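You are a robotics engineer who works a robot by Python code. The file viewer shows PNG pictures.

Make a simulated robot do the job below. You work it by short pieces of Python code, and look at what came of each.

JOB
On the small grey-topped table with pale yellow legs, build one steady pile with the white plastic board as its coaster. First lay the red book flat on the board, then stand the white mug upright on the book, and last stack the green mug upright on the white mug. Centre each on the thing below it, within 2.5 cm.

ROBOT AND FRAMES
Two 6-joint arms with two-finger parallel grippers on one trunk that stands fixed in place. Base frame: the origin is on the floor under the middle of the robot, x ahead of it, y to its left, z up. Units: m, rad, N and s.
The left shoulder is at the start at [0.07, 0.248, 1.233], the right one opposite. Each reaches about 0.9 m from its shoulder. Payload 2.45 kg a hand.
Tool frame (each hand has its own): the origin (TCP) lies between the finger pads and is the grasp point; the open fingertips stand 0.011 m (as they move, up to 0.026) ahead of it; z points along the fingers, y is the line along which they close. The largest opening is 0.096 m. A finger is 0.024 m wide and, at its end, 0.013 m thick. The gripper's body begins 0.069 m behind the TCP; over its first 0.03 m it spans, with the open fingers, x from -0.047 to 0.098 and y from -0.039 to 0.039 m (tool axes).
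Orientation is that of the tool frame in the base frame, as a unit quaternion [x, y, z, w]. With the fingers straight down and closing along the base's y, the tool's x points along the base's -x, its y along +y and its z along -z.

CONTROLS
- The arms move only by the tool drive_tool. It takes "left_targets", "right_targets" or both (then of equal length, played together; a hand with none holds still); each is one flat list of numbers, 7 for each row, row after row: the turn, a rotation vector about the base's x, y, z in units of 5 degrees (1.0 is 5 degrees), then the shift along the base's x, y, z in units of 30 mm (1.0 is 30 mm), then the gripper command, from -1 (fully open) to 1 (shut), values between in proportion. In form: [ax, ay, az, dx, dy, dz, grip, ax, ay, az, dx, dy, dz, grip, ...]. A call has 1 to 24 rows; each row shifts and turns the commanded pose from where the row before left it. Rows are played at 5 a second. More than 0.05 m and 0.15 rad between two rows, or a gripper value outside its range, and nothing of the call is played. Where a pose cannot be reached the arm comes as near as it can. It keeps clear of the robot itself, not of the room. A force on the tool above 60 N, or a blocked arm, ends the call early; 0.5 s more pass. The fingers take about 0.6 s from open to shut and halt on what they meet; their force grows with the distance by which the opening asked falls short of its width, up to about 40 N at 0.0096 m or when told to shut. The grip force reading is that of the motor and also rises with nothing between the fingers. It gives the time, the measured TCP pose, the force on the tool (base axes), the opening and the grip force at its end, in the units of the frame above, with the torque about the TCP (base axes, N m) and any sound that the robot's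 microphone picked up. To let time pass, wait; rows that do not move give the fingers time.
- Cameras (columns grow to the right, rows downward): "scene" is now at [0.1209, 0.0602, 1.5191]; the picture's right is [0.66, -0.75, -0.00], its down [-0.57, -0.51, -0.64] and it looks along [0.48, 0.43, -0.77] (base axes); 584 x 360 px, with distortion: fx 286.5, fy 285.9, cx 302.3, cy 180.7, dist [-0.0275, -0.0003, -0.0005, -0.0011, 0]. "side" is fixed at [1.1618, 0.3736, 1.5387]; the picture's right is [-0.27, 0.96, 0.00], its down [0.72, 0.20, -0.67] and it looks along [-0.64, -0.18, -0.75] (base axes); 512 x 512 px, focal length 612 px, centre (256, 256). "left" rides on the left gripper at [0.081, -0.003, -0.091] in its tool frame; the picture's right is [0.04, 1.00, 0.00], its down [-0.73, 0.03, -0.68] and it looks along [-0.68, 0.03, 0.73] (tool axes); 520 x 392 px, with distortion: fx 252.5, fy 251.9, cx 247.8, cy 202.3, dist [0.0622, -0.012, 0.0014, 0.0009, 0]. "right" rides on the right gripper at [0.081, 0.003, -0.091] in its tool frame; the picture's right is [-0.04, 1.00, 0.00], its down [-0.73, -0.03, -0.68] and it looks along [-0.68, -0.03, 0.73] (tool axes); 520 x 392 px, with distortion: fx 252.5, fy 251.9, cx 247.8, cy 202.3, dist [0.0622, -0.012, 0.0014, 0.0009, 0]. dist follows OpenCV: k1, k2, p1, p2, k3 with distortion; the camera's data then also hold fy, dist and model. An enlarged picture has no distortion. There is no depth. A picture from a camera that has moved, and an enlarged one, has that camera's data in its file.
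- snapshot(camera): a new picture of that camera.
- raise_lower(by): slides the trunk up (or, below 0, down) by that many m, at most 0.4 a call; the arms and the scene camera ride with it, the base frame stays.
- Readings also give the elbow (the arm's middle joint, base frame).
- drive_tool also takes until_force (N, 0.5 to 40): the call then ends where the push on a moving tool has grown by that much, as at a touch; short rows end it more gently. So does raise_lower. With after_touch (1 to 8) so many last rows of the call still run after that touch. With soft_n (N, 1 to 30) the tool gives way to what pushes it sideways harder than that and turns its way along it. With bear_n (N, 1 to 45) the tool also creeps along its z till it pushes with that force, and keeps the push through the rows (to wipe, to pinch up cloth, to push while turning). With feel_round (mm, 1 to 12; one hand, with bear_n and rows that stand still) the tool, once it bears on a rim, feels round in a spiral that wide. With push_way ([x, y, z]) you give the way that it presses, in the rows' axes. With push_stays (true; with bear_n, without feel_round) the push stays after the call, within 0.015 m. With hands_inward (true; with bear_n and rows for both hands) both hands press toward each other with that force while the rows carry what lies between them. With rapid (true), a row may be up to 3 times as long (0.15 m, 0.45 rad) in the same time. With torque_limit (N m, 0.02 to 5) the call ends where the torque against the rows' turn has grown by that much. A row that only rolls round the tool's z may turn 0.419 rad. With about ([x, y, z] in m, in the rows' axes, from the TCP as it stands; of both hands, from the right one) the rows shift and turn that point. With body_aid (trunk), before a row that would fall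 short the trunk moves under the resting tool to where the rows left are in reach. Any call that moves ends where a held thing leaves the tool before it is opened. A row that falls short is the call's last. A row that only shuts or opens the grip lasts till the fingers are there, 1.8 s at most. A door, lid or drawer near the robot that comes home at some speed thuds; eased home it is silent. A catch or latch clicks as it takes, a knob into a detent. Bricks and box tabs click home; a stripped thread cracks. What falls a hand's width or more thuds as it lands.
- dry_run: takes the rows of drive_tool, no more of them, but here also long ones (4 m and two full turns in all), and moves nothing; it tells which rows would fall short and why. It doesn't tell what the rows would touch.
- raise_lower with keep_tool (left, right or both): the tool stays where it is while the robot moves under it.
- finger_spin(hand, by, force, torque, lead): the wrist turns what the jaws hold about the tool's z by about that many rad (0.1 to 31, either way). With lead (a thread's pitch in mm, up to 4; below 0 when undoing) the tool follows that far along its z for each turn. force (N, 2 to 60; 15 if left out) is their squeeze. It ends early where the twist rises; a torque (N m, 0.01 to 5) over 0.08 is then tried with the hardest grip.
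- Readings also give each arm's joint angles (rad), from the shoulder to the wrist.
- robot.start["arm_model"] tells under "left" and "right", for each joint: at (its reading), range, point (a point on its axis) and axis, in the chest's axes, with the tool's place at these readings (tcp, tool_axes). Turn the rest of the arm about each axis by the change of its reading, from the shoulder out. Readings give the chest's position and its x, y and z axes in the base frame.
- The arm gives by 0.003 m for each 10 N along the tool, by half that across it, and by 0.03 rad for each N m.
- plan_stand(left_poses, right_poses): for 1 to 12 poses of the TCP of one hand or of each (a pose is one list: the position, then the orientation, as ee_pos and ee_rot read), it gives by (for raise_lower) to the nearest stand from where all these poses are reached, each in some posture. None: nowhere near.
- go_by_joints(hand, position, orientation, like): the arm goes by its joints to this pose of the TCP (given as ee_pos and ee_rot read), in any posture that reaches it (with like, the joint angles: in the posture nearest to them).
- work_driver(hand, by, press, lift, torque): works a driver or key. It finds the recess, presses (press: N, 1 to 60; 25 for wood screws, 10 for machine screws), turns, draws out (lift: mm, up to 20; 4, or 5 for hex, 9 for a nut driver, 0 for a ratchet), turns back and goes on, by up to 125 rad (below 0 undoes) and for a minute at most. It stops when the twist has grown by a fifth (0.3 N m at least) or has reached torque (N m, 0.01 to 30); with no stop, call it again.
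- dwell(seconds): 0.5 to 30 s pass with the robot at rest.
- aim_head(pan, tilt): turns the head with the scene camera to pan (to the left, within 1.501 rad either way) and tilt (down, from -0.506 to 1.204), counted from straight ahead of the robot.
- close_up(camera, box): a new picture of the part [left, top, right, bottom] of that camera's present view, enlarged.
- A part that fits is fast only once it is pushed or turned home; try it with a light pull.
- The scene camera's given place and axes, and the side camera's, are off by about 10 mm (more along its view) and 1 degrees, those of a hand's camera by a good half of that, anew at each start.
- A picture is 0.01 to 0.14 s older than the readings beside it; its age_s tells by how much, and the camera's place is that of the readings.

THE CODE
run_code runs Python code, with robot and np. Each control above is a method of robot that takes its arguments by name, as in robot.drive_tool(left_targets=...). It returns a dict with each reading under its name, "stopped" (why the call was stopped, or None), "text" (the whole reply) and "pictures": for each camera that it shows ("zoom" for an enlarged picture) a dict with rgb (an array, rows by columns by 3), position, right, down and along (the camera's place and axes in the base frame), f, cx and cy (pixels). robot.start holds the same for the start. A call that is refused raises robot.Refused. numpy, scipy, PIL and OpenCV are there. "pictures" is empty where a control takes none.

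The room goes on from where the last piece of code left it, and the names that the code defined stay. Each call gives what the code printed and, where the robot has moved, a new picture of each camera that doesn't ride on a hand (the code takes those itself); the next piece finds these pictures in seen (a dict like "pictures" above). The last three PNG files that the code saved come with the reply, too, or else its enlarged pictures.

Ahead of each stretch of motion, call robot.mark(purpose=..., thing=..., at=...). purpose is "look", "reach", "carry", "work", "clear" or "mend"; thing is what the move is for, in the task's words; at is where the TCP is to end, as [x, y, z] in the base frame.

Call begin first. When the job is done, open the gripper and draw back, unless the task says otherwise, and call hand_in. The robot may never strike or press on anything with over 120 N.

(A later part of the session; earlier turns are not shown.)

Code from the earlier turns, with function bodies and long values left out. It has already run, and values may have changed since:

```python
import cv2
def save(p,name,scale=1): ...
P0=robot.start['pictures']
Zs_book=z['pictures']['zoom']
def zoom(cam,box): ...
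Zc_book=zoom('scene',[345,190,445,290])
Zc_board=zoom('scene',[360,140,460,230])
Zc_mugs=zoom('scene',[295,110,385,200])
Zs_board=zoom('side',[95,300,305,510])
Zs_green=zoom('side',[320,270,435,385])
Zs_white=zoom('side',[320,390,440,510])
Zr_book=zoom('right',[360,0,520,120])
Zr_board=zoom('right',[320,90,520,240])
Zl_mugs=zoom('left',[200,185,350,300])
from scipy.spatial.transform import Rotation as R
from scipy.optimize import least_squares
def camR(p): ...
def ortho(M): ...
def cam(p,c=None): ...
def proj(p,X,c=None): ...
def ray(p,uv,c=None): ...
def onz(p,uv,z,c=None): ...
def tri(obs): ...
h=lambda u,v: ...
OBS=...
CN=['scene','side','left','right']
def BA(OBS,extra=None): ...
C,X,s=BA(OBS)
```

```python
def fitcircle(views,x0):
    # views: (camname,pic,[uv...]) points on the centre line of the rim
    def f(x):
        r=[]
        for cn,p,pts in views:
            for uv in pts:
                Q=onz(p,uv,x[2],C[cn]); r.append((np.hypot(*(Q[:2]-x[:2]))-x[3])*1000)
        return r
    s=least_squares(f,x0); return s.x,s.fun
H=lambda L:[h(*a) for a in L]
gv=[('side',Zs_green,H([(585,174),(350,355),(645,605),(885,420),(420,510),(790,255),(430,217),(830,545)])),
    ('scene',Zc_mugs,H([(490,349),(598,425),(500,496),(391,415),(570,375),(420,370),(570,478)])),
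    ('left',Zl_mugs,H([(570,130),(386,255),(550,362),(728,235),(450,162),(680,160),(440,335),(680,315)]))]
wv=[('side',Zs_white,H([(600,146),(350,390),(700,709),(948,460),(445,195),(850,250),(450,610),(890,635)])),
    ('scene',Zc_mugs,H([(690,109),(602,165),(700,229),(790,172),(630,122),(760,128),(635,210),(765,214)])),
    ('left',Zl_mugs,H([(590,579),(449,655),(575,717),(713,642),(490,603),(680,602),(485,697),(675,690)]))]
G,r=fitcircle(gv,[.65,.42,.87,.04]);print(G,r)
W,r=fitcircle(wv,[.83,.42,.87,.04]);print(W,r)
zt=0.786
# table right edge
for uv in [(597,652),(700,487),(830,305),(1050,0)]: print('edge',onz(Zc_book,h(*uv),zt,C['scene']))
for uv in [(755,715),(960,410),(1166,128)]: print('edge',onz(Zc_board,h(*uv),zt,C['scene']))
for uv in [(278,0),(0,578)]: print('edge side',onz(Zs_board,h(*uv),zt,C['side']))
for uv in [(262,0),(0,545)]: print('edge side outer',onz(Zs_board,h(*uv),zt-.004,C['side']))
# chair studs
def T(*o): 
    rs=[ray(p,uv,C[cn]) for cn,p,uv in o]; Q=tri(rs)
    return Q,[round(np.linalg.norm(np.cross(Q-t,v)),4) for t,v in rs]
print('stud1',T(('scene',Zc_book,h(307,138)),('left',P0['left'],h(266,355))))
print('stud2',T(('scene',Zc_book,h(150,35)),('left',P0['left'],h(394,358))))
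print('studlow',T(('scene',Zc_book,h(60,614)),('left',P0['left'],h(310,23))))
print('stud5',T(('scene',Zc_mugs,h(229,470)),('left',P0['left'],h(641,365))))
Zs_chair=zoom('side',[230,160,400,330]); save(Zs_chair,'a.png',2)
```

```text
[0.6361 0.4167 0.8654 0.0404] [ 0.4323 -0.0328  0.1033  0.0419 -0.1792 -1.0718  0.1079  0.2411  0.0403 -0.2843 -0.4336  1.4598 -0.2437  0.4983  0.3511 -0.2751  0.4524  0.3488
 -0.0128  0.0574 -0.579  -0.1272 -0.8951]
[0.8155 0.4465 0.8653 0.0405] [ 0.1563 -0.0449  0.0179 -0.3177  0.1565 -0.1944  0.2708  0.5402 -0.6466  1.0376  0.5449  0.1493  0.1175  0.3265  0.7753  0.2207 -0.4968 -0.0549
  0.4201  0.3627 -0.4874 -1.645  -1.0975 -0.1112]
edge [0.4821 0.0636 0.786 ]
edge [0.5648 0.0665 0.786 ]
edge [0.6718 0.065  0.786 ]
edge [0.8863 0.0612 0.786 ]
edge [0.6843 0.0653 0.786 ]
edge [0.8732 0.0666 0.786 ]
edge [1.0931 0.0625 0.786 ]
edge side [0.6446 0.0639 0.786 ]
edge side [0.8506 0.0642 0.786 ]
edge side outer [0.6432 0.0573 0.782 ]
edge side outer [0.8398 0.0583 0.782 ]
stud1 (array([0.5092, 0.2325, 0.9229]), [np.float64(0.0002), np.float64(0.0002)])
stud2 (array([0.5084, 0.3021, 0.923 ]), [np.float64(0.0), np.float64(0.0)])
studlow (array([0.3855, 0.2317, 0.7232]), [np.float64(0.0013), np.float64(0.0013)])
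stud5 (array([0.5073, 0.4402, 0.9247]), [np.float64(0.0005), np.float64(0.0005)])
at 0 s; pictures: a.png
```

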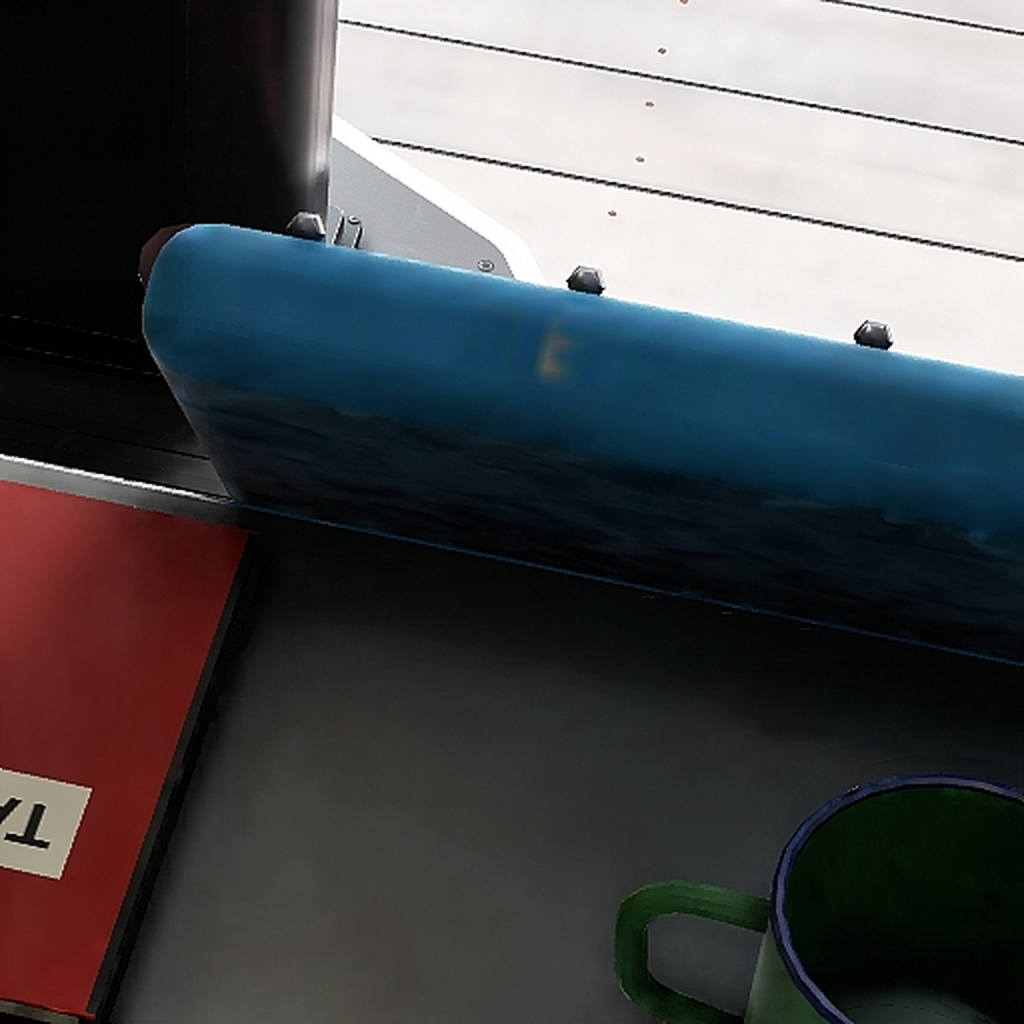

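```python
def ony(p,uv,y,c=None):
    t,v=ray(p,uv,c); return t+v*(y-t[1])/v[1]
# chair top silhouettes in the x-z plane
for nm,(cn,p,uv) in {'left far':('left',Zl_mugs,h(500,100)),'side top':('side',Zs_chair,h(720,320)),'scene far':('scene',Zc_mugs,h(600,625)),'side low':('side',Zs_chair,h(600,580))}.items():
    print(nm,[onz(p,uv,z,C[cn]) for z in (0.79,0.90,0.92,0.94)])
print('chair right side',[onz(Zs_chair,h(143,310),z,C['side']) for z in (.91,.93)],[onz(Zc_book,h(410,208),z,C['scene']) for z in (.89,.91)])
print('post',T(('scene',Zc_book,h(385,205)),('side',Zs_chair,h(150,250))))
# pot
pv=[('scene',P0['scene'],H([(782,218),(840,190),(904,235),(850,266),(800,196),(885,205),(800,250)])),('left',P0['left'],H([(366,655),(445,691),(531,655),(450,624),(390,681),(505,682)])),('right',P0['right'],H([(950,537),(1035,570),(870,643),(980,617)]))]
Pot,r=fitcircle(pv,[1.05,.3,.9,.1]);print('pot',Pot,r)
# cupboard: base line on floor
for uv in [(318,360),(160,640),(0,885)]: print('cupboard foot side',onz(P0['side'],h(*uv),0,C['side']))
for uv in [(315,150),(328,185),(382,400),(405,530)]: print('cupboard foot right',onz(P0['right'],h(*uv),0,C['right']))
AM=robot.start['arm_model']
def fk(hand,q,chest,axes=np.eye(3)):
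    m=AM[hand]; Rm=np.eye(3); t=np.zeros(3); pts=[]
    for i in range(7):
        p=np.array(m['point'][i]); a=np.array(m['axis'][i]); pts.append(Rm@p+t)
        if np.linalg.norm(a)>0:
            Ri=R.from_rotvec(a/np.linalg.norm(a)*(q[i]-m['at'][i])).as_matrix()
            t=t+Rm@(p-Ri@p); Rm=Rm@Ri
    tcp=Rm@np.array(m['tcp'])+t; Rt=Rm@ortho(np.array(m['tool_axes']).T)
    A=np.array(axes).T
    return A@tcp+chest,A@Rt,np.array(pts)@A.T+chest
CH=np.array(robot.start['chest position']);AX=ortho(np.array(robot.start['chest axes']))
for hd in('left','right'):
    print(fk(hd,robot.start[hd+'_joint angles'],CH,AX))
```

```text
left far [array([0.6552, 0.4103, 0.79  ]), array([0.5567, 0.3922, 0.9   ]), array([0.5388, 0.389 , 0.92  ]), array([0.5209, 0.3857, 0.94  ])]
side top [array([0.3791, 0.3282, 0.79  ]), array([0.4938, 0.3349, 0.9   ]), array([0.5147, 0.3361, 0.92  ]), array([0.5355, 0.3374, 0.94  ])]
scene far [array([0.6332, 0.3543, 0.79  ]), array([0.5556, 0.3099, 0.9   ]), array([0.5415, 0.3018, 0.92  ]), array([0.5274, 0.2937, 0.94  ])]
side low [array([0.4876, 0.3133, 0.79  ]), array([0.5864, 0.3222, 0.9   ]), array([0.6043, 0.3238, 0.92  ]), array([0.6223, 0.3254, 0.94  ])]
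chair right side [array([0.5372, 0.1988, 0.91  ]), array([0.557 , 0.2044, 0.93  ])] [array([0.5299, 0.1962, 0.89  ]), array([0.5168, 0.1919, 0.91  ])]
post (array([0.5138, 0.197 , 0.9085]), [np.float64(0.0027), np.float64(0.0027)])
pot [1.0601 0.3159 0.8719 0.1121] [-0.5666  3.6625 -3.579   5.9858 -1.9966  4.7547  8.9137 -4.0052  1.77    1.1815 -5.1198  1.2182 -0.7376 -4.9052 -0.4737 -4.4177 -1.6848]
cupboard foot side [-0.4357 -0.4456  0.    ]
cupboard foot side [ 0.2363 -0.445   0.    ]
cupboard foot side [ 0.6556 -0.4725  0.    ]
cupboard foot right [ 0.8751 -0.4322  0.    ]
cupboard foot right [ 0.9435 -0.4245  0.    ]
cupboard foot right [ 1.5652 -0.429   0.    ]
cupboard foot right [ 2.2509 -0.4671  0.    ]
(array([0.4044, 0.3508, 1.0638]), array([[-1.    , -0.0006,  0.0031],
       [-0.0006,  1.    ,  0.0008],
       [-0.0031,  0.0008, -1.    ]]), array([[0.0701, 0.1766, 1.2323],
       [0.0701, 0.2489, 1.2323],
       [0.1097, 0.3065, 1.3207],
       [0.2303, 0.4409, 1.5145],
       [0.3039, 0.4202, 1.4435],
       [0.4037, 0.3505, 1.2705],
       [0.4039, 0.3506, 1.2155]]))
(array([ 0.6392, -0.052 ,  1.031 ]), array([[-1.    ,  0.0023,  0.0016],
       [ 0.0023,  1.    ,  0.0016],
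       [-0.0016,  0.0016, -1.    ]]), array([[ 0.0701, -0.1752,  1.2322],
       [ 0.0701, -0.2475,  1.2323],
       [ 0.1569, -0.2048,  1.2901],
       [ 0.3766, -0.105 ,  1.3994],
       [ 0.4716, -0.0807,  1.3639],
       [ 0.6389, -0.0523,  1.2375],
       [ 0.639 , -0.0522,  1.1825]]))
at 0 s; pictures: none, as the robot has not moved
```

```python
D=np.deg2rad
def Rz(a): return R.from_rotvec([0,0,D(a)]).as_matrix()
def Rx(a): return R.from_rotvec([D(a),0,0]).as_matrix()
def Ry(a): return R.from_rotvec([0,D(a),0]).as_matrix()
RDOWN=np.diag([-1.,1,-1])
def Rpinch(head): return Rz(head-90)@Rx(90)@RDOWN      # level, closing vertical
def Rtop(head,pitch): return Rz(head)@Ry(-(90-pitch))@RDOWN  # closing horizontal, camera behind
IDX=[0,1,3,4,5,6]
OFF=np.array([0.0045,0.001,-0.0015])
def ik(hand,p,Rt,q0,dz):
    ch=CH+[0,0,dz]+OFF; rg=np.array(AM[hand]['range'])[IDX]
    def full(x):
        q=np.zeros(7);q[IDX]=x;return q
    def f(x):
        t,M,_=fk(hand,full(x),ch,AX); return np.r_[t-p,0.2*R.from_matrix(M@Rt.T).as_rotvec()]
    s=least_squares(f,np.clip(np.array(q0)[IDX],rg[:,0]+1e-4,rg[:,1]-1e-4),bounds=(rg[:,0],rg[:,1]))
    q=full(s.x); return q,np.linalg.norm(s.fun),fk(hand,q,ch,AX)[2]
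# chair back as a box
cu=np.array([0.509-0.3855,0,0.923-0.723]);cu/=np.linalg.norm(cu); cnv=np.array([cu[2],0,-cu[0]]); c0=np.array([0.509,0,0.923])
def dchair(P):
    P=np.atleast_2d(P)-c0
    a=P@cu;b=P@cnv;y=P[:,1]
    da=np.maximum(np.maximum(a-0.02,-0.5-a),0);db=np.maximum(np.maximum(b-0.042,-0.003-b),0);dy=np.maximum(np.maximum(0.188-y,y-0.62),0)
    return np.sqrt(da**2+db**2+dy**2)
def boxpts(x,y,z,n=5):
    return np.array([[a,b,c] for a in np.linspace(*x,n) for b in np.linspace(*y,n) for c in np.linspace(*z,n)])
BODY=np.r_[boxpts((-.047,.047),(-.039,.039),(-.12,-.069)),boxpts((.047,.108),(-.026,.026),(-.125,-.069))]
def clear(hand,p,Rt,J):
    B=BODY@Rt.T+p
    ax=np.array([p-Rt[:,2]*s for s in np.linspace(.12,.207,5)])
    fa=np.linspace(J[5],J[3],12); ua=np.linspace(J[3],J[1],12)
    return dict(body=round(dchair(B).min(),3),wrist=round(dchair(ax).min()-.045,3),fore=round(min(dchair(fa).min(),dchair(ua).min())-.05,3),bodyz=round(B[:,2].min()-zt,3),wristz=round(ax[:,2].min()-.045-zt,3))
def check(hand,poses,dz,q0=None):
    q=np.array(robot.start[hand+'_joint angles']) if q0 is None else q0
    for nm,p,Rt in poses:
        p=np.array(p,float); q,e,J=ik(hand,p,Rt,q,dz)
        print(nm,'err %.3f'%e,q[IDX].round(2),'elb',J[3].round(2),'wr',J[5].round(2),{k:float(v) for k,v in clear(hand,p,Rt,J).items()})
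Bc=np.mean([X[k] for k in('wFL','wNL','wNR','wFR')],0); e=X['wFL']-X['wFR']+X['wNL']-X['wNR']; Bang=np.rad2deg(np.arctan2(e[1],e[0]))-90
print(Bc,Bang)
for obl in (20,):
  for dz in (-.1,-.15,-.2):
    print('---',obl,dz)
    Rh=Rx(-45)@Rpinch(90+obl); Rp=Rpinch(90+obl)
    Rl=Rz(Bang)@Ry(11)@Rpinch(obl); Rl2=Rz(Bang)@Ry(40)@Rpinch(obl)
    check('right',[('hook',np.array([.582,.245,.801])-.025*Rh[:,2],Rh),('hook2',np.array([.582,.155,.801])-.025*Rh[:,2],Rh),
      ('pre',np.array([.61,.0,.7925])-.025*Rp[:,2],Rp),('pinch',np.array([.595,.045,.7925])-.025*Rp[:,2],Rp),
      ('mid',[.68,.1,.85],Rpinch(70)),
      ('place',np.array([.763,.18,.818])-.025*Rl[:,2],Rl),('rel',np.array([.735,.17,.80])-.02*Rl2[:,2]+.02*Rl2[:,1],Rl2)],dz)
    check('left',[('white',[.81,.486,.86],Rtop(10,50)),('wplace',[.794,.237,.882],Rtop(0,50)),('green',[.671,.437,.86],Rtop(-60,65)),('gplace',[.794,.237,.96],Rtop(0,65))],dz)
```

```text
[0.7936 0.1968 0.7943] 7.710918425993057
--- 20 -0.1
hook err 0.059 [ 1.26 -0.4   0.05  0.9  -1.39  0.02] elb [ 0.4 -0.1  1. ] wr [0.67 0.02 0.93] {'body': 0.006, 'wrist': 0.043, 'fore': 0.15, 'bodyz': 0.039, 'wristz': 0.066}
hook2 err 0.019 [ 1.3  -0.38  0.03  0.74 -1.5   0.06] elb [ 0.4  -0.11  1.01] wr [0.69 0.01 0.95] {'body': 0.082, 'wrist': 0.107, 'fore': 0.168, 'bodyz': 0.039, 'wristz': 0.066}
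pre err 0.009 [ 1.15 -0.04  0.18  1.38 -1.79 -0.62] elb [ 0.4  -0.23  0.95] wr [ 0.68 -0.22  0.8 ] {'body': 0.301, 'wrist': 0.314, 'fore': 0.364, 'bodyz': -0.032, 'wristz': -0.039}
pinch err 0.002 [ 1.14 -0.11  0.18  1.39 -1.74 -0.62] elb [ 0.4  -0.21  0.95] wr [ 0.67 -0.17  0.79] {'body': 0.255, 'wrist': 0.268, 'fore': 0.327, 'bodyz': -0.032, 'wristz': -0.039}
mid err 0.048 [ 1.1  -0.22  0.03  1.77 -1.21 -0.58] elb [ 0.39 -0.16  0.94] wr [ 0.67 -0.09  0.82] {'body': 0.118, 'wrist': 0.182, 'fore': 0.258, 'bodyz': 0.025, 'wristz': 0.019}
place err 0.067 [ 1.06 -0.4   0.03  2.42 -0.48 -1.04] elb [ 0.36 -0.1   0.94] wr [0.62 0.02 0.81] {'body': 0.049, 'wrist': 0.073, 'fore': 0.147, 'bodyz': 0.008, 'wristz': 0.013}
rel err 0.069 [ 1.61 -0.4   0.74  1.68 -0.4   0.07] elb [ 0.42 -0.1   1.11] wr [ 0.66 -0.    0.93] {'body': 0.039, 'wrist': 0.074, 'fore': 0.167, 'bodyz': 0.043, 'wristz': 0.069}
white err 0.002 [ 1.8   0.37  0.87 -2.86  0.24  2.68] elb [0.42 0.38 1.18] wr [0.68 0.47 1.02] {'body': 0.095, 'wrist': 0.114, 'fore': 0.1, 'bodyz': 0.057, 'wristz': 0.121}
wplace err 0.000 [ 1.98 -0.03  1.26 -0.25 -0.03  0.28] elb [0.43 0.24 1.25] wr [0.66 0.24 1.04] {'body': 0.076, 'wrist': 0.115, 'fore': 0.112, 'bodyz': 0.079, 'wristz': 0.143}
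green err 0.000 [ 1.98  0.51  1.11  0.33 -0.83 -1.75] elb [0.39 0.43 1.23] wr [0.63 0.51 1.05] {'body': 0.02, 'wrist': 0.059, 'fore': 0.098, 'bodyz': 0.091, 'wristz': 0.138}
gplace err 0.000 [ 2.05 -0.02  1.01  0.   -0.61  0.02] elb [0.42 0.24 1.28] wr [0.71 0.24 1.15] {'body': 0.126, 'wrist': 0.196, 'fore': 0.216, 'bodyz': 0.191, 'wristz': 0.238}
--- 20 -0.15
hook err 0.063 [ 1.33 -0.4   0.03  0.92 -1.47  0.08] elb [ 0.4  -0.1   0.97] wr [0.69 0.02 0.92] {'body': 0.006, 'wrist': 0.043, 'fore': 0.155, 'bodyz': 0.039, 'wristz': 0.066}
hook2 err 0.027 [ 1.38 -0.39  0.03  0.77 -1.58  0.12] elb [ 0.41 -0.1   0.98] wr [0.7  0.02 0.95] {'body': 0.082, 'wrist': 0.107, 'fore': 0.167, 'bodyz': 0.039, 'wristz': 0.066}
pre err 0.006 [ 1.15 -0.04  0.03  1.41 -1.86 -0.48] elb [ 0.4  -0.23  0.9 ] wr [ 0.7  -0.22  0.79] {'body': 0.301, 'wrist': 0.314, 'fore': 0.362, 'bodyz': -0.032, 'wristz': -0.039}
pinch err 0.013 [ 1.14 -0.11  0.03  1.42 -1.82 -0.47] elb [ 0.4 -0.2  0.9] wr [ 0.69 -0.17  0.78] {'body': 0.255, 'wrist': 0.268, 'fore': 0.325, 'bodyz': -0.032, 'wristz': -0.039}
mid err 0.063 [ 1.17 -0.22  0.03  1.74 -1.25 -0.49] elb [ 0.4  -0.16  0.91] wr [ 0.69 -0.09  0.81] {'body': 0.118, 'wrist': 0.182, 'fore': 0.262, 'bodyz': 0.025, 'wristz': 0.019}
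place err 0.084 [ 1.14 -0.4   0.03  2.3  -0.47 -0.89] elb [ 0.38 -0.1   0.91] wr [0.64 0.02 0.8 ] {'body': 0.049, 'wrist': 0.073, 'fore': 0.156, 'bodyz': 0.008, 'wristz': 0.013}
rel err 0.076 [ 1.74 -0.4   0.83  1.61 -0.46  0.17] elb [ 0.42 -0.1   1.11] wr [ 0.67 -0.01  0.94] {'body': 0.039, 'wrist': 0.074, 'fore': 0.176, 'bodyz': 0.043, 'wristz': 0.069}
white err 0.000 [ 1.91  0.37  0.92  0.07 -0.29 -0.28] elb [0.42 0.39 1.17] wr [0.68 0.46 1.02] {'body': 0.095, 'wrist': 0.114, 'fore': 0.097, 'bodyz': 0.057, 'wristz': 0.121}
wplace err 0.000 [ 2.08 -0.03  1.29 -0.05 -0.09  0.08] elb [0.42 0.24 1.24] wr [0.66 0.24 1.04] {'body': 0.076, 'wrist': 0.115, 'fore': 0.112, 'bodyz': 0.079, 'wristz': 0.143}
green err 0.000 [ 2.08  0.51  1.14  0.25 -0.87 -1.67] elb [0.37 0.43 1.21] wr [0.63 0.51 1.05] {'body': 0.02, 'wrist': 0.059, 'fore': 0.098, 'bodyz': 0.091, 'wristz': 0.138}
gplace err 0.000 [ 2.12 -0.02  0.98  0.   -0.7   0.02] elb [0.41 0.24 1.25] wr [0.71 0.24 1.15] {'body': 0.126, 'wrist': 0.196, 'fore': 0.207, 'bodyz': 0.191, 'wristz': 0.238}
--- 20 -0.2
hook err 0.067 [ 1.41 -0.4   0.03  0.95 -1.54  0.14] elb [ 0.41 -0.1   0.95] wr [0.7  0.02 0.92] {'body': 0.006, 'wrist': 0.043, 'fore': 0.159, 'bodyz': 0.039, 'wristz': 0.066}
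hook2 err 0.033 [ 1.46 -0.4   0.03  0.8  -1.65  0.18] elb [ 0.42 -0.1   0.96] wr [0.7  0.02 0.95] {'body': 0.082, 'wrist': 0.107, 'fore': 0.166, 'bodyz': 0.039, 'wristz': 0.066}
pre err 0.020 [ 1.22 -0.05  0.03  1.44 -1.91 -0.41] elb [ 0.42 -0.23  0.87] wr [ 0.71 -0.21  0.78] {'body': 0.301, 'wrist': 0.314, 'fore': 0.36, 'bodyz': -0.032, 'wristz': -0.039}
pinch err 0.027 [ 1.21 -0.12  0.03  1.44 -1.87 -0.4 ] elb [ 0.41 -0.2   0.87] wr [ 0.71 -0.16  0.78] {'body': 0.255, 'wrist': 0.268, 'fore': 0.324, 'bodyz': -0.032, 'wristz': -0.039}
mid err 0.076 [ 1.26 -0.23  0.03  1.71 -1.29 -0.4 ] elb [ 0.41 -0.16  0.89] wr [ 0.71 -0.09  0.81] {'body': 0.118, 'wrist': 0.182, 'fore': 0.266, 'bodyz': 0.025, 'wristz': 0.019}
place err 0.099 [ 1.22 -0.4   0.03  2.12 -0.45 -0.66] elb [ 0.39 -0.1   0.88] wr [0.67 0.02 0.81] {'body': 0.049, 'wrist': 0.073, 'fore': 0.164, 'bodyz': 0.008, 'wristz': 0.013}
rel err 0.081 [ 1.85 -0.4   0.88  1.51 -0.51  0.32] elb [ 0.42 -0.1   1.1 ] wr [ 0.67 -0.01  0.94] {'body': 0.039, 'wrist': 0.074, 'fore': 0.182, 'bodyz': 0.043, 'wristz': 0.069}
white err 0.000 [ 2.    0.37  0.94 -0.03 -0.35 -0.2 ] elb [0.41 0.39 1.15] wr [0.68 0.46 1.02] {'body': 0.095, 'wrist': 0.114, 'fore': 0.089, 'bodyz': 0.057, 'wristz': 0.121}
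wplace err 0.000 [ 2.17 -0.03  1.29 -0.01 -0.18  0.04] elb [0.4  0.24 1.22] wr [0.66 0.24 1.04] {'body': 0.076, 'wrist': 0.115, 'fore': 0.111, 'bodyz': 0.079, 'wristz': 0.143}
green err 0.000 [ 2.18  0.52  1.14  0.19 -0.94 -1.6 ] elb [0.36 0.44 1.19] wr [0.63 0.51 1.05] {'body': 0.02, 'wrist': 0.059, 'fore': 0.096, 'bodyz': 0.091, 'wristz': 0.138}
gplace err 0.000 [ 2.17 -0.02  0.93  0.01 -0.81  0.02] elb [0.4  0.24 1.22] wr [0.71 0.24 1.15] {'body': 0.126, 'wrist': 0.196, 'fore': 0.193, 'bodyz': 0.191, 'wristz': 0.238}
at 0 s; pictures: none, as the robot has not moved
```

```python
BODY=np.r_[boxpts((-.047,.047),(-.039,.039),(-.12,-.069)),boxpts((.047,.108),(-.026,.026),(-.125,-.069))]
zb=0.7945
for head,u in ((55,-.03),(60,-.035)):
  for dz in (-.15,-.2,-.24):
    print('---',head,u,dz)
    Rp=Rpinch(head); tipb=np.array([u,-.032,0]); tcpb=tipb-.025*Rp[:,2]
    bc=np.array([.584,.076,.7925])
    def bookpose(al):
        Rb=Rz(Bang)@Rx(-al); piv=np.r_[Bc[:2],zb]+Rz(Bang)@[0,.055,0]
        return piv-Rb@[0,.055,-.0065],Rb
    c,Rb=bookpose(17)
    R2=Rz(Bang)@Rx(-45)@Rp; t2=np.r_[Bc[:2],zb]+Rz(Bang)@[u,-.034,.016]+R2@[0,.02,-.025]
    t3=t2+Rz(Bang)@[0,-.04,0]
    check('right',[('pre',bc+tcpb-.06*Rp[:,2],Rp),('pinch',bc+tcpb,Rp),('lift',bc+tcpb+[0,0,.05],Rp),('mid',(bc+c)/2+tcpb+[0,0,.05],Rz(4)@Rx(-8)@Rp),
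       ('place',c+Rb@tcpb,Rb@Rp),('ramp',t2,R2),('out',t3,R2)],dz)
    Rl=Rz(90)@RDOWN
    if head==55: check('left',[('a',[.5,.3,1.06+dz],Rz(45)@RDOWN),('above',[.615,.25,.86],Rl),('push0',[.615,.25,.81],Rl),('push1',[.615,.143,.81],Rl),('up',[.66,.25,.92],Rtop(60,80)),('white',[.81,.486,.86],Rtop(10,55)),('wplace',[.794,.237,.882],Rtop(0,55))],dz)
```

```text
[ 0.66 -0.03  0.88] {'body': 0.105, 'wrist': 0.168, 'fore': 0.191, 'bodyz': 0.017, 'wristz': 0.03}
ramp err 0.028 [ 1.83 -0.4   0.79  1.4  -0.6  -0.57] elb [ 0.42 -0.1   1.09] wr [ 0.68 -0.01  0.95] {'body': 0.082, 'wrist': 0.133, 'fore': 0.182, 'bodyz': 0.031, 'wristz': 0.078}
out err 0.006 [ 1.93 -0.4   0.99  1.61 -0.54 -0.78] elb [ 0.41 -0.1   1.12] wr [ 0.66 -0.02  0.96] {'body': 0.114, 'wrist': 0.163, 'fore': 0.19, 'bodyz': 0.031, 'wristz': 0.078}
a err 0.000 [ 2.53  0.18  1.99 -0.28 -0.55  0.92] elb [0.31 0.32 1.32] wr [0.5  0.3  1.07] {'body': 0.0, 'wrist': -0.003, 'fore': 0.076, 'bodyz': 0.143, 'wristz': 0.149}
above err 0.000 [ 2.32  0.    1.52 -0.   -0.79  1.57] elb [0.37 0.25 1.26] wr [0.62 0.25 1.07] {'body': 0.024, 'wrist': 0.041, 'fore': 0.108, 'bodyz': 0.143, 'wristz': 0.149}
push0 err 0.000 [ 2.23  0.    1.53 -0.   -0.7   1.57] elb [0.39 0.25 1.24] wr [0.62 0.25 1.02] {'body': 0.021, 'wrist': 0.016, 'fore': 0.065, 'bodyz': 0.093, 'wristz': 0.099}
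push1 err 0.000 [ 2.22 -0.25  1.48  0.22 -0.74  1.6 ] elb [0.38 0.16 1.23] wr [0.62 0.14 1.02] {'body': 0.021, 'wrist': 0.031, 'fore': 0.074, 'bodyz': 0.093, 'wristz': 0.099}
up err 0.000 [ 2.34 -0.07  1.35 -0.14 -0.91  1.18] elb [0.37 0.23 1.27] wr [0.64 0.22 1.12] {'body': 0.062, 'wrist': 0.108, 'fore': 0.169, 'bodyz': 0.183, 'wristz': 0.207}
white err 0.000 [ 1.96  0.36  0.82 -0.04 -0.52 -0.17] elb [0.41 0.38 1.14] wr [0.69 0.47 1.03] {'body': 0.094, 'wrist': 0.132, 'fore': 0.095, 'bodyz': 0.069, 'wristz': 0.127}
wplace err 0.000 [ 2.15 -0.03  1.21 -0.   -0.33  0.03] elb [0.41 0.24 1.21] wr [0.68 0.24 1.05] {'body': 0.079, 'wrist': 0.13, 'fore': 0.125, 'bodyz': 0.091, 'wristz': 0.149}
--- 55 -0.03 -0.24
pre err 0.000 [ 1.96 -0.24  2.19  2.38 -1.81 -1.67] elb [ 0.42 -0.16  1.1 ] wr [ 0.39 -0.19  0.79] {'body': 0.21, 'wrist': 0.267, 'fore': 0.327, 'bodyz': -0.033, 'wristz': -0.039}
pinch err 0.000 [ 1.98 -0.4   2.06  2.55 -1.74 -1.5 ] elb [ 0.4 -0.1  1.1] wr [ 0.42 -0.15  0.79] {'body': 0.159, 'wrist': 0.218, 'fore': 0.274, 'bodyz': -0.033, 'wristz': -0.039}
lift err 0.007 [ 2.12 -0.4   2.12  2.51 -1.72 -1.42] elb [ 0.39 -0.1   1.15] wr [ 0.43 -0.15  0.84] {'body': 0.161, 'wrist': 0.218, 'fore': 0.285, 'bodyz': 0.017, 'wristz': 0.011}
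mid err 0.011 [ 2.12 -0.4   1.67  2.39 -1.29 -1.22] elb [ 0.39 -0.1   1.14] wr [ 0.55 -0.1   0.88] {'body': 0.102, 'wrist': 0.165, 'fore': 0.238, 'bodyz': 0.034, 'wristz': 0.037}
place err 0.000 [ 1.87 -0.39  1.    2.08 -0.84 -0.93] elb [ 0.42 -0.1   1.06] wr [ 0.66 -0.03  0.88] {'body': 0.105, 'wrist': 0.168, 'fore': 0.19, 'bodyz': 0.017, 'wristz': 0.03}
ramp err 0.030 [ 1.9  -0.4   0.81  1.35 -0.64 -0.48] elb [ 0.41 -0.1   1.07] wr [ 0.69 -0.01  0.95] {'body': 0.082, 'wrist': 0.133, 'fore': 0.184, 'bodyz': 0.031, 'wristz': 0.078}
out err 0.007 [ 2.   -0.4   1.01  1.54 -0.57 -0.68] elb [ 0.4  -0.1   1.11] wr [ 0.67 -0.02  0.96] {'body': 0.114, 'wrist': 0.163, 'fore': 0.192, 'bodyz': 0.031, 'wristz': 0.078}
a err 0.000 [ 2.53  0.18  1.99 -0.28 -0.55  0.92] elb [0.31 0.32 1.28] wr [0.5  0.3  1.03] {'body': 0.0, 'wrist': -0.031, 'fore': 0.037, 'bodyz': 0.103, 'wristz': 0.109}
above err 0.000 [ 2.38  0.    1.5  -0.   -0.88  1.57] elb [0.36 0.25 1.24] wr [0.62 0.25 1.07] {'body': 0.024, 'wrist': 0.041, 'fore': 0.108, 'bodyz': 0.143, 'wristz': 0.149}
push0 err 0.000 [ 2.3   0.    1.53 -0.   -0.77  1.57] elb [0.38 0.25 1.22] wr [0.62 0.25 1.02] {'body': 0.021, 'wrist': 0.016, 'fore': 0.065, 'bodyz': 0.093, 'wristz': 0.099}
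push1 err 0.000 [ 2.29 -0.25  1.48  0.22 -0.81  1.6 ] elb [0.37 0.16 1.21] wr [0.62 0.14 1.02] {'body': 0.021, 'wrist': 0.031, 'fore': 0.074, 'bodyz': 0.093, 'wristz': 0.099}
up err 0.000 [ 2.39 -0.06  1.31 -0.13 -1.    1.16] elb [0.35 0.23 1.24] wr [0.64 0.22 1.12] {'body': 0.062, 'wrist': 0.108, 'fore': 0.166, 'bodyz': 0.183, 'wristz': 0.207}
white err 0.000 [ 2.02  0.36  0.81 -0.07 -0.58 -0.15] elb [0.4  0.38 1.12] wr [0.69 0.47 1.03] {'body': 0.094, 'wrist': 0.132, 'fore': 0.085, 'bodyz': 0.069, 'wristz': 0.127}
wplace err 0.000 [ 2.21 -0.03  1.19  0.   -0.4   0.02] elb [0.39 0.24 1.19] wr [0.68 0.24 1.05] {'body': 0.079, 'wrist': 0.13, 'fore': 0.119, 'bodyz': 0.091, 'wristz': 0.149}
--- 60 -0.035 -0.15
pre err 0.000 [ 1.71 -0.13  1.96  2.21 -1.73 -1.76] elb [ 0.45 -0.2   1.1 ] wr [ 0.4  -0.21  0.79] {'body': 0.225, 'wrist': 0.277, 'fore': 0.346, 'bodyz': -0.033, 'wristz': -0.039}
pinch err 0.000 [ 1.72 -0.28  1.84  2.37 -1.69 -1.62] elb [ 0.44 -0.14  1.1 ] wr [ 0.43 -0.16  0.79] {'body': 0.171, 'wrist': 0.225, 'fore': 0.293, 'bodyz': -0.033, 'wristz': -0.039}
lift err 0.000 [ 1.86 -0.32  1.95  2.39 -1.71 -1.57] elb [ 0.43 -0.13  1.15] wr [ 0.43 -0.16  0.84] {'body': 0.173, 'wrist': 0.225, 'fore': 0.293, 'bodyz': 0.017, 'wristz': 0.011}
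mid err 0.000 [ 1.89 -0.36  1.55  2.33 -1.3  -1.32] elb [ 0.42 -0.11  1.16] wr [ 0.55 -0.1   0.88] {'body': 0.114, 'wrist': 0.172, 'fore': 0.237, 'bodyz': 0.035, 'wristz': 0.038}
place err 0.000 [ 1.61 -0.34  0.74  1.89 -0.85 -0.87] elb [ 0.43 -0.12  1.06] wr [ 0.67 -0.04  0.88] {'body': 0.109, 'wrist': 0.176, 'fore': 0.204, 'bodyz': 0.02, 'wristz': 0.032}
ramp err 0.016 [ 1.72 -0.4   0.7   1.29 -0.6  -0.5 ] elb [ 0.42 -0.1   1.1 ] wr [0.68 0.   0.96] {'body': 0.086, 'wrist': 0.14, 'fore': 0.179, 'bodyz': 0.04, 'wristz': 0.082}
out err 0.000 [ 1.81 -0.38  0.89  1.47 -0.56 -0.7 ] elb [ 0.42 -0.11  1.13] wr [ 0.67 -0.02  0.97] {'body': 0.117, 'wrist': 0.171, 'fore': 0.196, 'bodyz': 0.04, 'wristz': 0.082}
--- 60 -0.035 -0.2
pre err 0.000 [ 1.85 -0.15  2.07  2.22 -1.74 -1.72] elb [ 0.44 -0.19  1.1 ] wr [ 0.4  -0.21  0.79] {'body': 0.225, 'wrist': 0.277, 'fore': 0.345, 'bodyz': -0.033, 'wristz': -0.039}
pinch err 0.000 [ 1.86 -0.32  1.95  2.39 -1.71 -1.57] elb [ 0.43 -0.13  1.1 ] wr [ 0.43 -0.16  0.79] {'body': 0.171, 'wrist': 0.225, 'fore': 0.289, 'bodyz': -0.033, 'wristz': -0.039}
lift err 0.000 [ 2.01 -0.35  2.04  2.42 -1.71 -1.5 ] elb [ 0.41 -0.12  1.15] wr [ 0.43 -0.16  0.84] {'body': 0.173, 'wrist': 0.225, 'fore': 0.291, 'bodyz': 0.017, 'wristz': 0.011}
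mid err 0.000 [ 2.02 -0.39  1.62  2.34 -1.3  -1.26] elb [ 0.4  -0.1   1.15] wr [ 0.55 -0.1   0.88] {'body': 0.114, 'wrist': 0.172, 'fore': 0.237, 'bodyz': 0.035, 'wristz': 0.038}
place err 0.000 [ 1.75 -0.35  0.87  1.93 -0.87 -0.86] elb [ 0.43 -0.12  1.06] wr [ 0.67 -0.04  0.88] {'body': 0.109, 'wrist': 0.176, 'fore': 0.203, 'bodyz': 0.02, 'wristz': 0.032}
ramp err 0.020 [ 1.82 -0.4   0.74  1.27 -0.65 -0.43] elb [ 0.42 -0.1   1.09] wr [ 0.69 -0.    0.96] {'body': 0.086, 'wrist': 0.14, 'fore': 0.183, 'bodyz': 0.04, 'wristz': 0.082}
out err 0.000 [ 1.92 -0.39  0.95  1.43 -0.59 -0.62] elb [ 0.41 -0.1   1.12] wr [ 0.67 -0.02  0.97] {'body': 0.117, 'wrist': 0.171, 'fore': 0.195, 'bodyz': 0.04, 'wristz': 0.082}
--- 60 -0.035 -0.24
pre err 0.000 [ 1.96 -0.17  2.15  2.23 -1.74 -1.68] elb [ 0.43 -0.18  1.1 ] wr [ 0.4  -0.21  0.79] {'body': 0.225, 'wrist': 0.277, 'fore': 0.344, 'bodyz': -0.033, 'wristz': -0.039}
pinch err 0.000 [ 1.98 -0.34  2.03  2.41 -1.71 -1.52] elb [ 0.41 -0.12  1.1 ] wr [ 0.43 -0.16  0.79] {'body': 0.171, 'wrist': 0.225, 'fore': 0.286, 'bodyz': -0.033, 'wristz': -0.039}
lift err 0.000 [ 2.12 -0.38  2.1   2.43 -1.71 -1.43] elb [ 0.39 -0.11  1.15] wr [ 0.43 -0.16  0.84] {'body': 0.173, 'wrist': 0.225, 'fore': 0.289, 'bodyz': 0.017, 'wristz': 0.011}
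mid err 0.000 [ 2.12 -0.4   1.67  2.33 -1.3  -1.19] elb [ 0.39 -0.1   1.15] wr [ 0.55 -0.1   0.88] {'body': 0.114, 'wrist': 0.172, 'fore': 0.237, 'bodyz': 0.035, 'wristz': 0.038}
place err 0.000 [ 1.84 -0.36  0.93  1.93 -0.88 -0.82] elb [ 0.42 -0.11  1.05] wr [ 0.67 -0.04  0.88] {'body': 0.109, 'wrist': 0.176, 'fore': 0.202, 'bodyz': 0.02, 'wristz': 0.032}
ramp err 0.021 [ 1.9  -0.4   0.76  1.24 -0.7  -0.36] elb [ 0.41 -0.1   1.07] wr [ 0.69 -0.    0.96] {'body': 0.086, 'wrist': 0.14, 'fore': 0.184, 'bodyz': 0.04, 'wristz': 0.082}
out err 0.000 [ 2.   -0.4   0.97  1.39 -0.62 -0.54] elb [ 0.4  -0.1   1.11] wr [ 0.67 -0.02  0.97] {'body': 0.117, 'wrist': 0.171, 'fore': 0.195, 'bodyz': 0.04, 'wristz': 0.082}
at 0 s; pictures: none, as the robot has not moved
```

```python
from scipy.spatial.transform import Slerp
from scipy.interpolate import PchipInterpolator
LAST=dict(robot.start); GAP={'left':.096,'right':.096}
def pose(hd): return np.array(LAST[hd+'_ee_pos'],float),R.from_quat(LAST[hd+'_ee_rot']).as_matrix()
def gv_(gap): return float(np.clip(1-gap/.048,-1,1))
def dense(hd,wps,start=None):
    p0,R0=pose(hd) if start is None else start
    P=[p0]+[np.array(w[0],float) for w in wps]; Rs=[R0]; Gs=[GAP[hd]]
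    for w in wps:
        Rs.append(Rs[-1] if w[1] is None else w[1]); Gs.append(Gs[-1] if len(w)<3 or w[2] is None else w[2])
    L=[0]
    for i in range(1,len(P)):
        L.append(L[-1]+max(np.linalg.norm(P[i]-P[i-1]),R.from_matrix(Rs[i]@Rs[i-1].T).magnitude()/3.2,1e-4))
    L=np.array(L); s=L/L[-1]
    fp=PchipInterpolator(s,np.array(P)); fr=Slerp(s,R.from_matrix(np.array(Rs)))
    return fp,fr,(lambda t:np.interp(t,s,Gs)),L[-1]
def ease(n):
    w=np.ones(n)
    if n>=6: w[[0,-1]]=.35; w[[1,-2]]=.75
    elif n>=3: w[[0,-1]]=.6
    return np.clip(np.r_[0,np.cumsum(w)]/w.sum(),0,1)
def plan(step=.035,n=None,**hands):
    Dn={hd:dense(hd,w) for hd,w in hands.items()}
    if n is None: n=min(24,int(np.ceil(max(d[3] for d in Dn.values())/step+1.5)))
    t=ease(n); out={}; tr={}
    for hd,(fp,fr,fg,_) in Dn.items():
        P=fp(t);Rr=fr(t);rows=[]
        for i in range(1,n+1):
            rows+=list((Rr[i]*Rr[i-1].inv()).as_rotvec()/D(5))+list((P[i]-P[i-1])/.03)+[gv_(fg(t[i]))]
        out[hd+'_targets']=[float(a) for a in rows]; tr[hd]=[(str(i),P[i],Rr[i].as_matrix()) for i in range(n+1)]
    return out,tr
def upd(r,show=('left','right')):
    LAST.update({k:v for k,v in r.items() if k!='pictures'})
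    print('t',r.get('time'),'stopped',r['stopped'])
    for hd in show:
        print(hd,[ (k,LAST[hd+'_'+k]) for k in('ee_pos','ee_rot','force','ft_torque','finger_gap','finger_force','joint angles')])
    for l in r['text'].split('\n'):
        if not l.startswith(('left_','right_','time','chest axes','head pan')): print('  |',l)
    return r
def run(rows,**kw):
    r=robot.drive_tool(**rows,**kw)
    for k,v in rows.items(): GAP[k.split('_')[0]]=.048*(1-v[-1])
    return upd(r,[k.split('_')[0] for k in rows])
def snap(c): return robot.snapshot(camera=c)['pictures'][c]
DZ=-.17; HEAD=62; Rp=Rpinch(HEAD); Rl=Rz(90)@RDOWN
tcpb=np.array([-.03,-.032,0])-.025*Rp[:,2]; bc=np.array([.584,.076,.7945])
pre=bc+tcpb-.055*Rp[:,2]
rows,tr=plan(left=[([.615,.248,.85-DZ],Rl,.068)],right=[(pre-[0,0,DZ],Rp,.05)])
print(len(rows['left_targets'])//7,pre)
check('left',tr['left'][::4],0);check('right',tr['right'][::2],0)
print(robot.dry_run(**rows)['text'])
```

```text
17 [ 0.5164 -0.0266  0.7945]
0 err 0.000 [ 2.72  0.54  2.27 -0.94 -0.61  0.61] elb [0.23 0.44 1.51] wr [0.41 0.35 1.27] {'body': 0.2, 'wrist': 0.219, 'fore': 0.295, 'bodyz': 0.345, 'wristz': 0.351}
4 err 0.000 [ 2.61  0.36  2.15 -0.65 -0.52  0.71] elb [0.28 0.38 1.52] wr [0.45 0.33 1.26] {'body': 0.182, 'wrist': 0.197, 'fore': 0.276, 'bodyz': 0.337, 'wristz': 0.343}
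8 err 0.000 [ 2.48  0.19  1.97 -0.3  -0.52  0.88] elb [0.32 0.32 1.5 ] wr [0.5  0.3  1.25] {'body': 0.17, 'wrist': 0.176, 'fore': 0.258, 'bodyz': 0.326, 'wristz': 0.332}
12 err 0.000 [ 2.37  0.08  1.77 -0.1  -0.6   1.17] elb [0.36 0.28 1.48] wr [0.56 0.28 1.24] {'body': 0.159, 'wrist': 0.169, 'fore': 0.249, 'bodyz': 0.314, 'wristz': 0.32}
16 err 0.000 [ 2.26  0.    1.55 -0.   -0.7   1.53] elb [0.39 0.25 1.44] wr [0.61 0.25 1.23] {'body': 0.157, 'wrist': 0.175, 'fore': 0.251, 'bodyz': 0.304, 'wristz': 0.31}
0 err 0.000 [ 2.15 -0.39  1.2   0.26 -0.94  0.17] elb [ 0.38 -0.1   1.4 ] wr [ 0.64 -0.05  1.24] {'body': 0.265, 'wrist': 0.296, 'fore': 0.35, 'bodyz': 0.312, 'wristz': 0.318}
2 err 0.000 [ 2.19 -0.37  1.32  0.43 -0.82  0.05] elb [ 0.38 -0.11  1.41] wr [ 0.63 -0.07  1.23] {'body': 0.264, 'wrist': 0.297, 'fore': 0.354, 'bodyz': 0.301, 'wristz': 0.313}
4 err 0.000 [ 2.24 -0.33  1.51  0.81 -0.68 -0.28] elb [ 0.37 -0.12  1.43] wr [ 0.6  -0.11  1.21] {'body': 0.262, 'wrist': 0.297, 'fore': 0.36, 'bodyz': 0.28, 'wristz': 0.299}
6 err 0.000 [ 2.24 -0.28  1.68  1.26 -0.65 -0.71] elb [ 0.38 -0.14  1.43] wr [ 0.57 -0.14  1.19] {'body': 0.261, 'wrist': 0.296, 'fore': 0.364, 'bodyz': 0.257, 'wristz': 0.28}
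8 err 0.000 [ 2.21 -0.23  1.81  1.66 -0.75 -1.1 ] elb [ 0.39 -0.16  1.42] wr [ 0.54 -0.17  1.15] {'body': 0.26, 'wrist': 0.295, 'fore': 0.366, 'bodyz': 0.233, 'wristz': 0.257}
10 err 0.000 [ 2.14 -0.18  1.9   1.91 -0.94 -1.38] elb [ 0.4  -0.18  1.41] wr [ 0.51 -0.19  1.11] {'body': 0.26, 'wrist': 0.292, 'fore': 0.367, 'bodyz': 0.209, 'wristz': 0.23}
12 err 0.000 [ 2.05 -0.14  1.96  2.06 -1.17 -1.55] elb [ 0.42 -0.19  1.37] wr [ 0.48 -0.21  1.07] {'body': 0.261, 'wrist': 0.289, 'fore': 0.366, 'bodyz': 0.185, 'wristz': 0.2}
14 err 0.000 [ 1.92 -0.12  1.98  2.13 -1.43 -1.65] elb [ 0.44 -0.2   1.33] wr [ 0.45 -0.21  1.02] {'body': 0.261, 'wrist': 0.286, 'fore': 0.363, 'bodyz': 0.162, 'wristz': 0.168}
16 err 0.000 [ 1.8  -0.13  1.97  2.17 -1.66 -1.7 ] elb [ 0.44 -0.2   1.29] wr [ 0.42 -0.21  0.97] {'body': 0.251, 'wrist': 0.282, 'fore': 0.36, 'bodyz': 0.143, 'wristz': 0.139}
every row is in reach
at 0 s; pictures: scene, side
```

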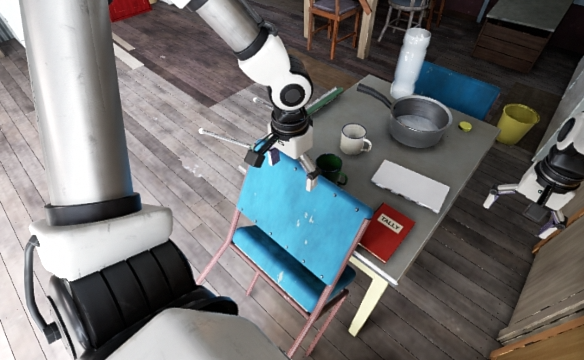

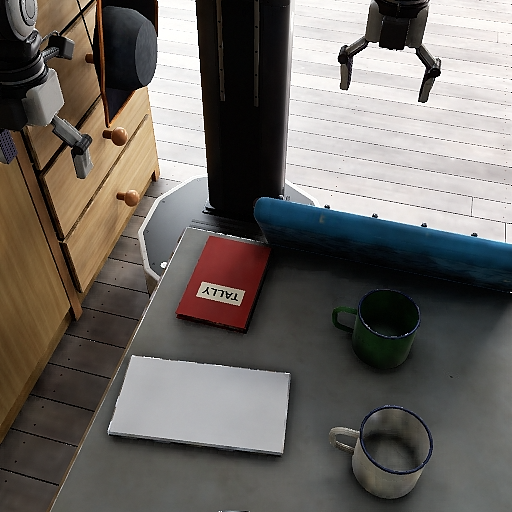

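```python
Z=zoom('side',[0,0,220,220]); save(Z,'a.png',2)
t,v=ray(P0['side'],(130,45),C['side'])
im=P0['scene']['rgb'].copy()
for d in np.arange(.7,1.9,.1):
    Q=t+v*d; uv=proj(P0['scene'],Q,C['scene'])[0]; print(Q,uv); cv2.circle(im,tuple(int(a) for a in uv),3,(255,0,255),-1)
save(im,'b.png',2)
Zs_lh=zoom('side',[320,0,460,140]); save(Zs_lh,'c.png',2)
```

```text
[0.6185 0.0868 1.2039] [483.6495 124.6356]
[0.541  0.0458 1.1559] [478.4377 179.795 ]
[0.4634 0.0048 1.1078] [472.3565 239.3175]
[ 0.3859 -0.0362  1.0598] [465.2913 303.2328]
[ 0.3084 -0.0772  1.0118] [457.1127 371.3868]
[ 0.2308 -0.1182  0.9637] [447.6754 443.3228]
[ 0.1533 -0.1592  0.9157] [436.8195 518.0872]
[ 0.0757 -0.2002  0.8677] [424.3739 593.912 ]
[-0.0018 -0.2412  0.8196] [410.1669 667.6828]
[-0.0793 -0.2822  0.7716] [394.0497 734.031 ]
[-0.1569 -0.3232  0.7236] [375.9474 783.7462]
[-0.2344 -0.3642  0.6755] [355.9661 800.9235]
at 0 s; pictures: a.png, b.png, c.png
```

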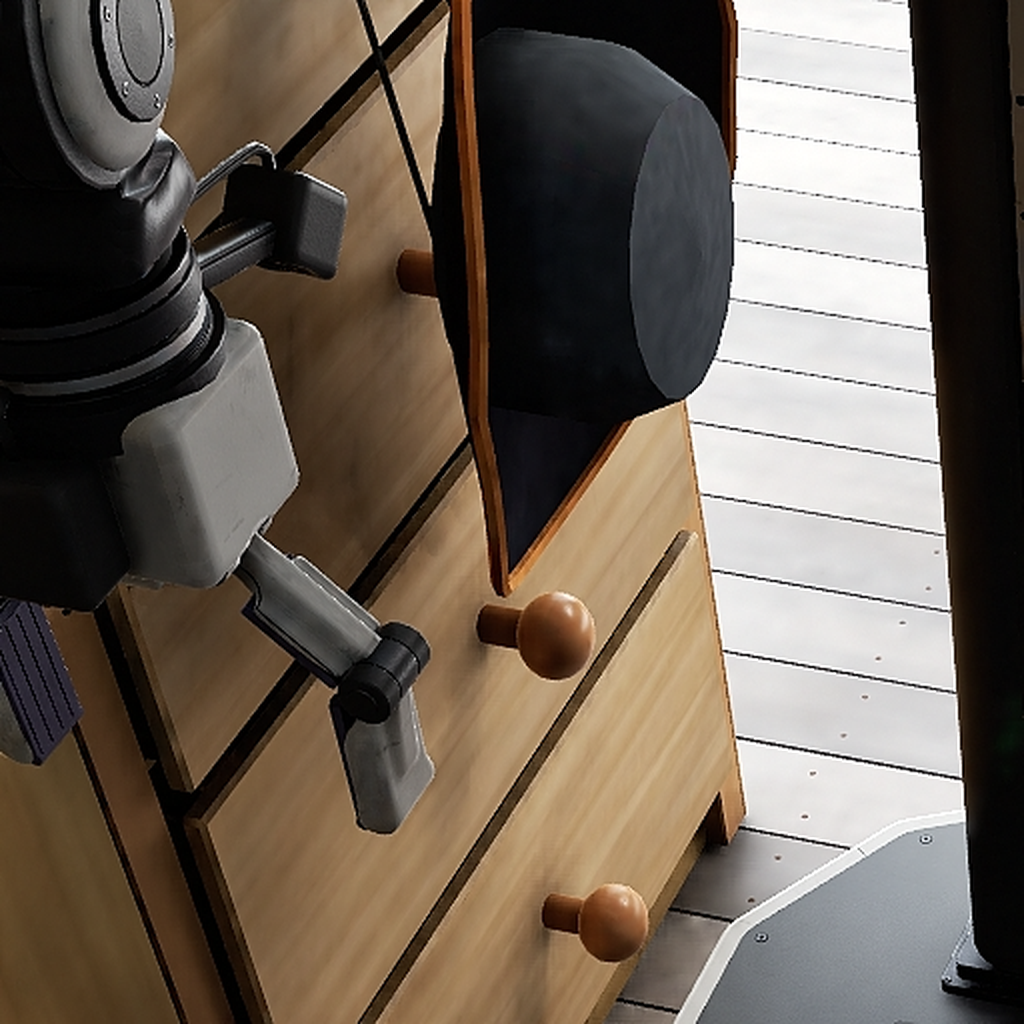

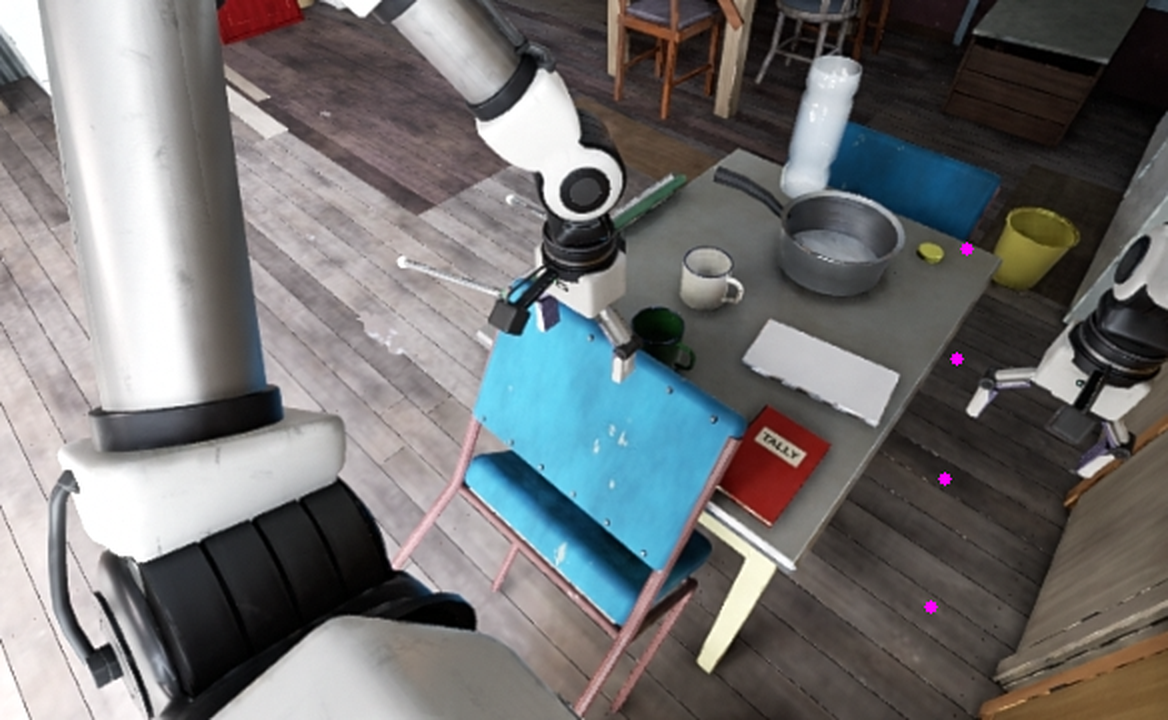

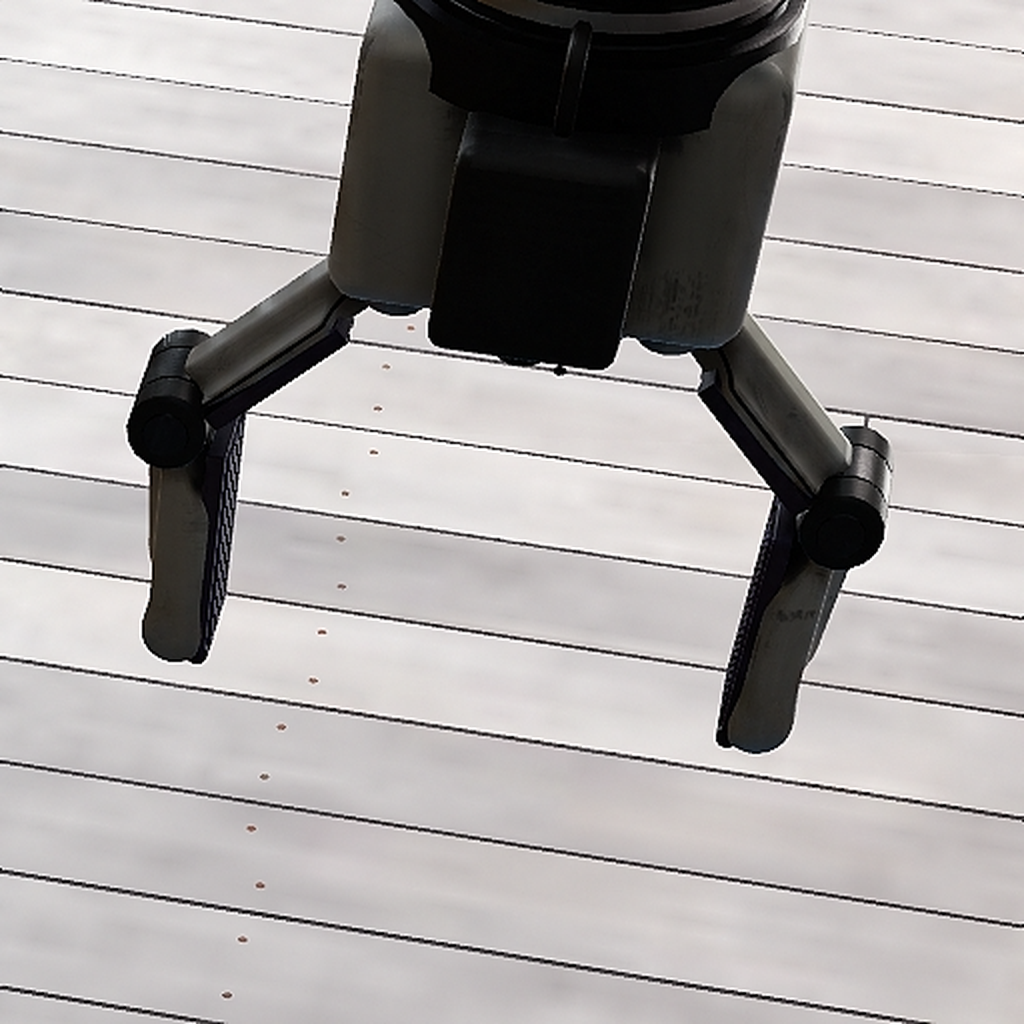

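```python
DZ=-.16; HEAD=60; Rp=Rpinch(HEAD)
tcpb=np.array([-.033,-.032,0])-.025*Rp[:,2]
pre=bc+tcpb-.055*Rp[:,2]
rows,tr=plan(left=[([.615,.248,.85-DZ],Rl,.068)],right=[(pre-[0,0,DZ],Rp,.05)])
robot.mark(purpose='reach',thing='red book',at=[.615,.248,.81])
r=run(rows)
L1=snap('left');R1=snap('right');save(L1,'a.png',2);save(R1,'b.png',2)
```

```text
t 4.7 stopped None
left [('ee_pos', [0.6137, 0.2473, 1.0099]), ('ee_rot', [-0.706, 0.708, 0.002, -0.003]), ('force', [0.4, 0.6, 0.2]), ('ft_torque', [-0.01, 0.01, 0.02]), ('finger_gap', 0.0667), ('finger_force', 0.1), ('joint angles', [2.229, -0.003, 0.0, 1.532, 0.003, -0.7, 1.569])]
right [('ee_pos', [0.5085, -0.0266, 0.9548]), ('ee_rot', [0.185, 0.683, 0.683, 0.181]), ('force', [0.6, 0.3, -0.5]), ('ft_torque', [0.06, 0.0, 0.05]), ('finger_gap', 0.0507), ('finger_force', 0.0), ('joint angles', [1.744, -0.152, 0.0, 1.972, 2.225, -1.737, -1.737])]
  | left joints allow a turn about the tool's z of: [4.538, -1.396]
  | right joints allow a turn about the tool's z of: [4.712, -1.222]
  | the right upper arm leant on something, up to 16 N
  | trunk travel left (down, up): [-0.717, 0.123]
  | chest position: [0.0058, 0.0006, 1.232]
at 5 s; pictures: scene, side, a.png, b.png
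```

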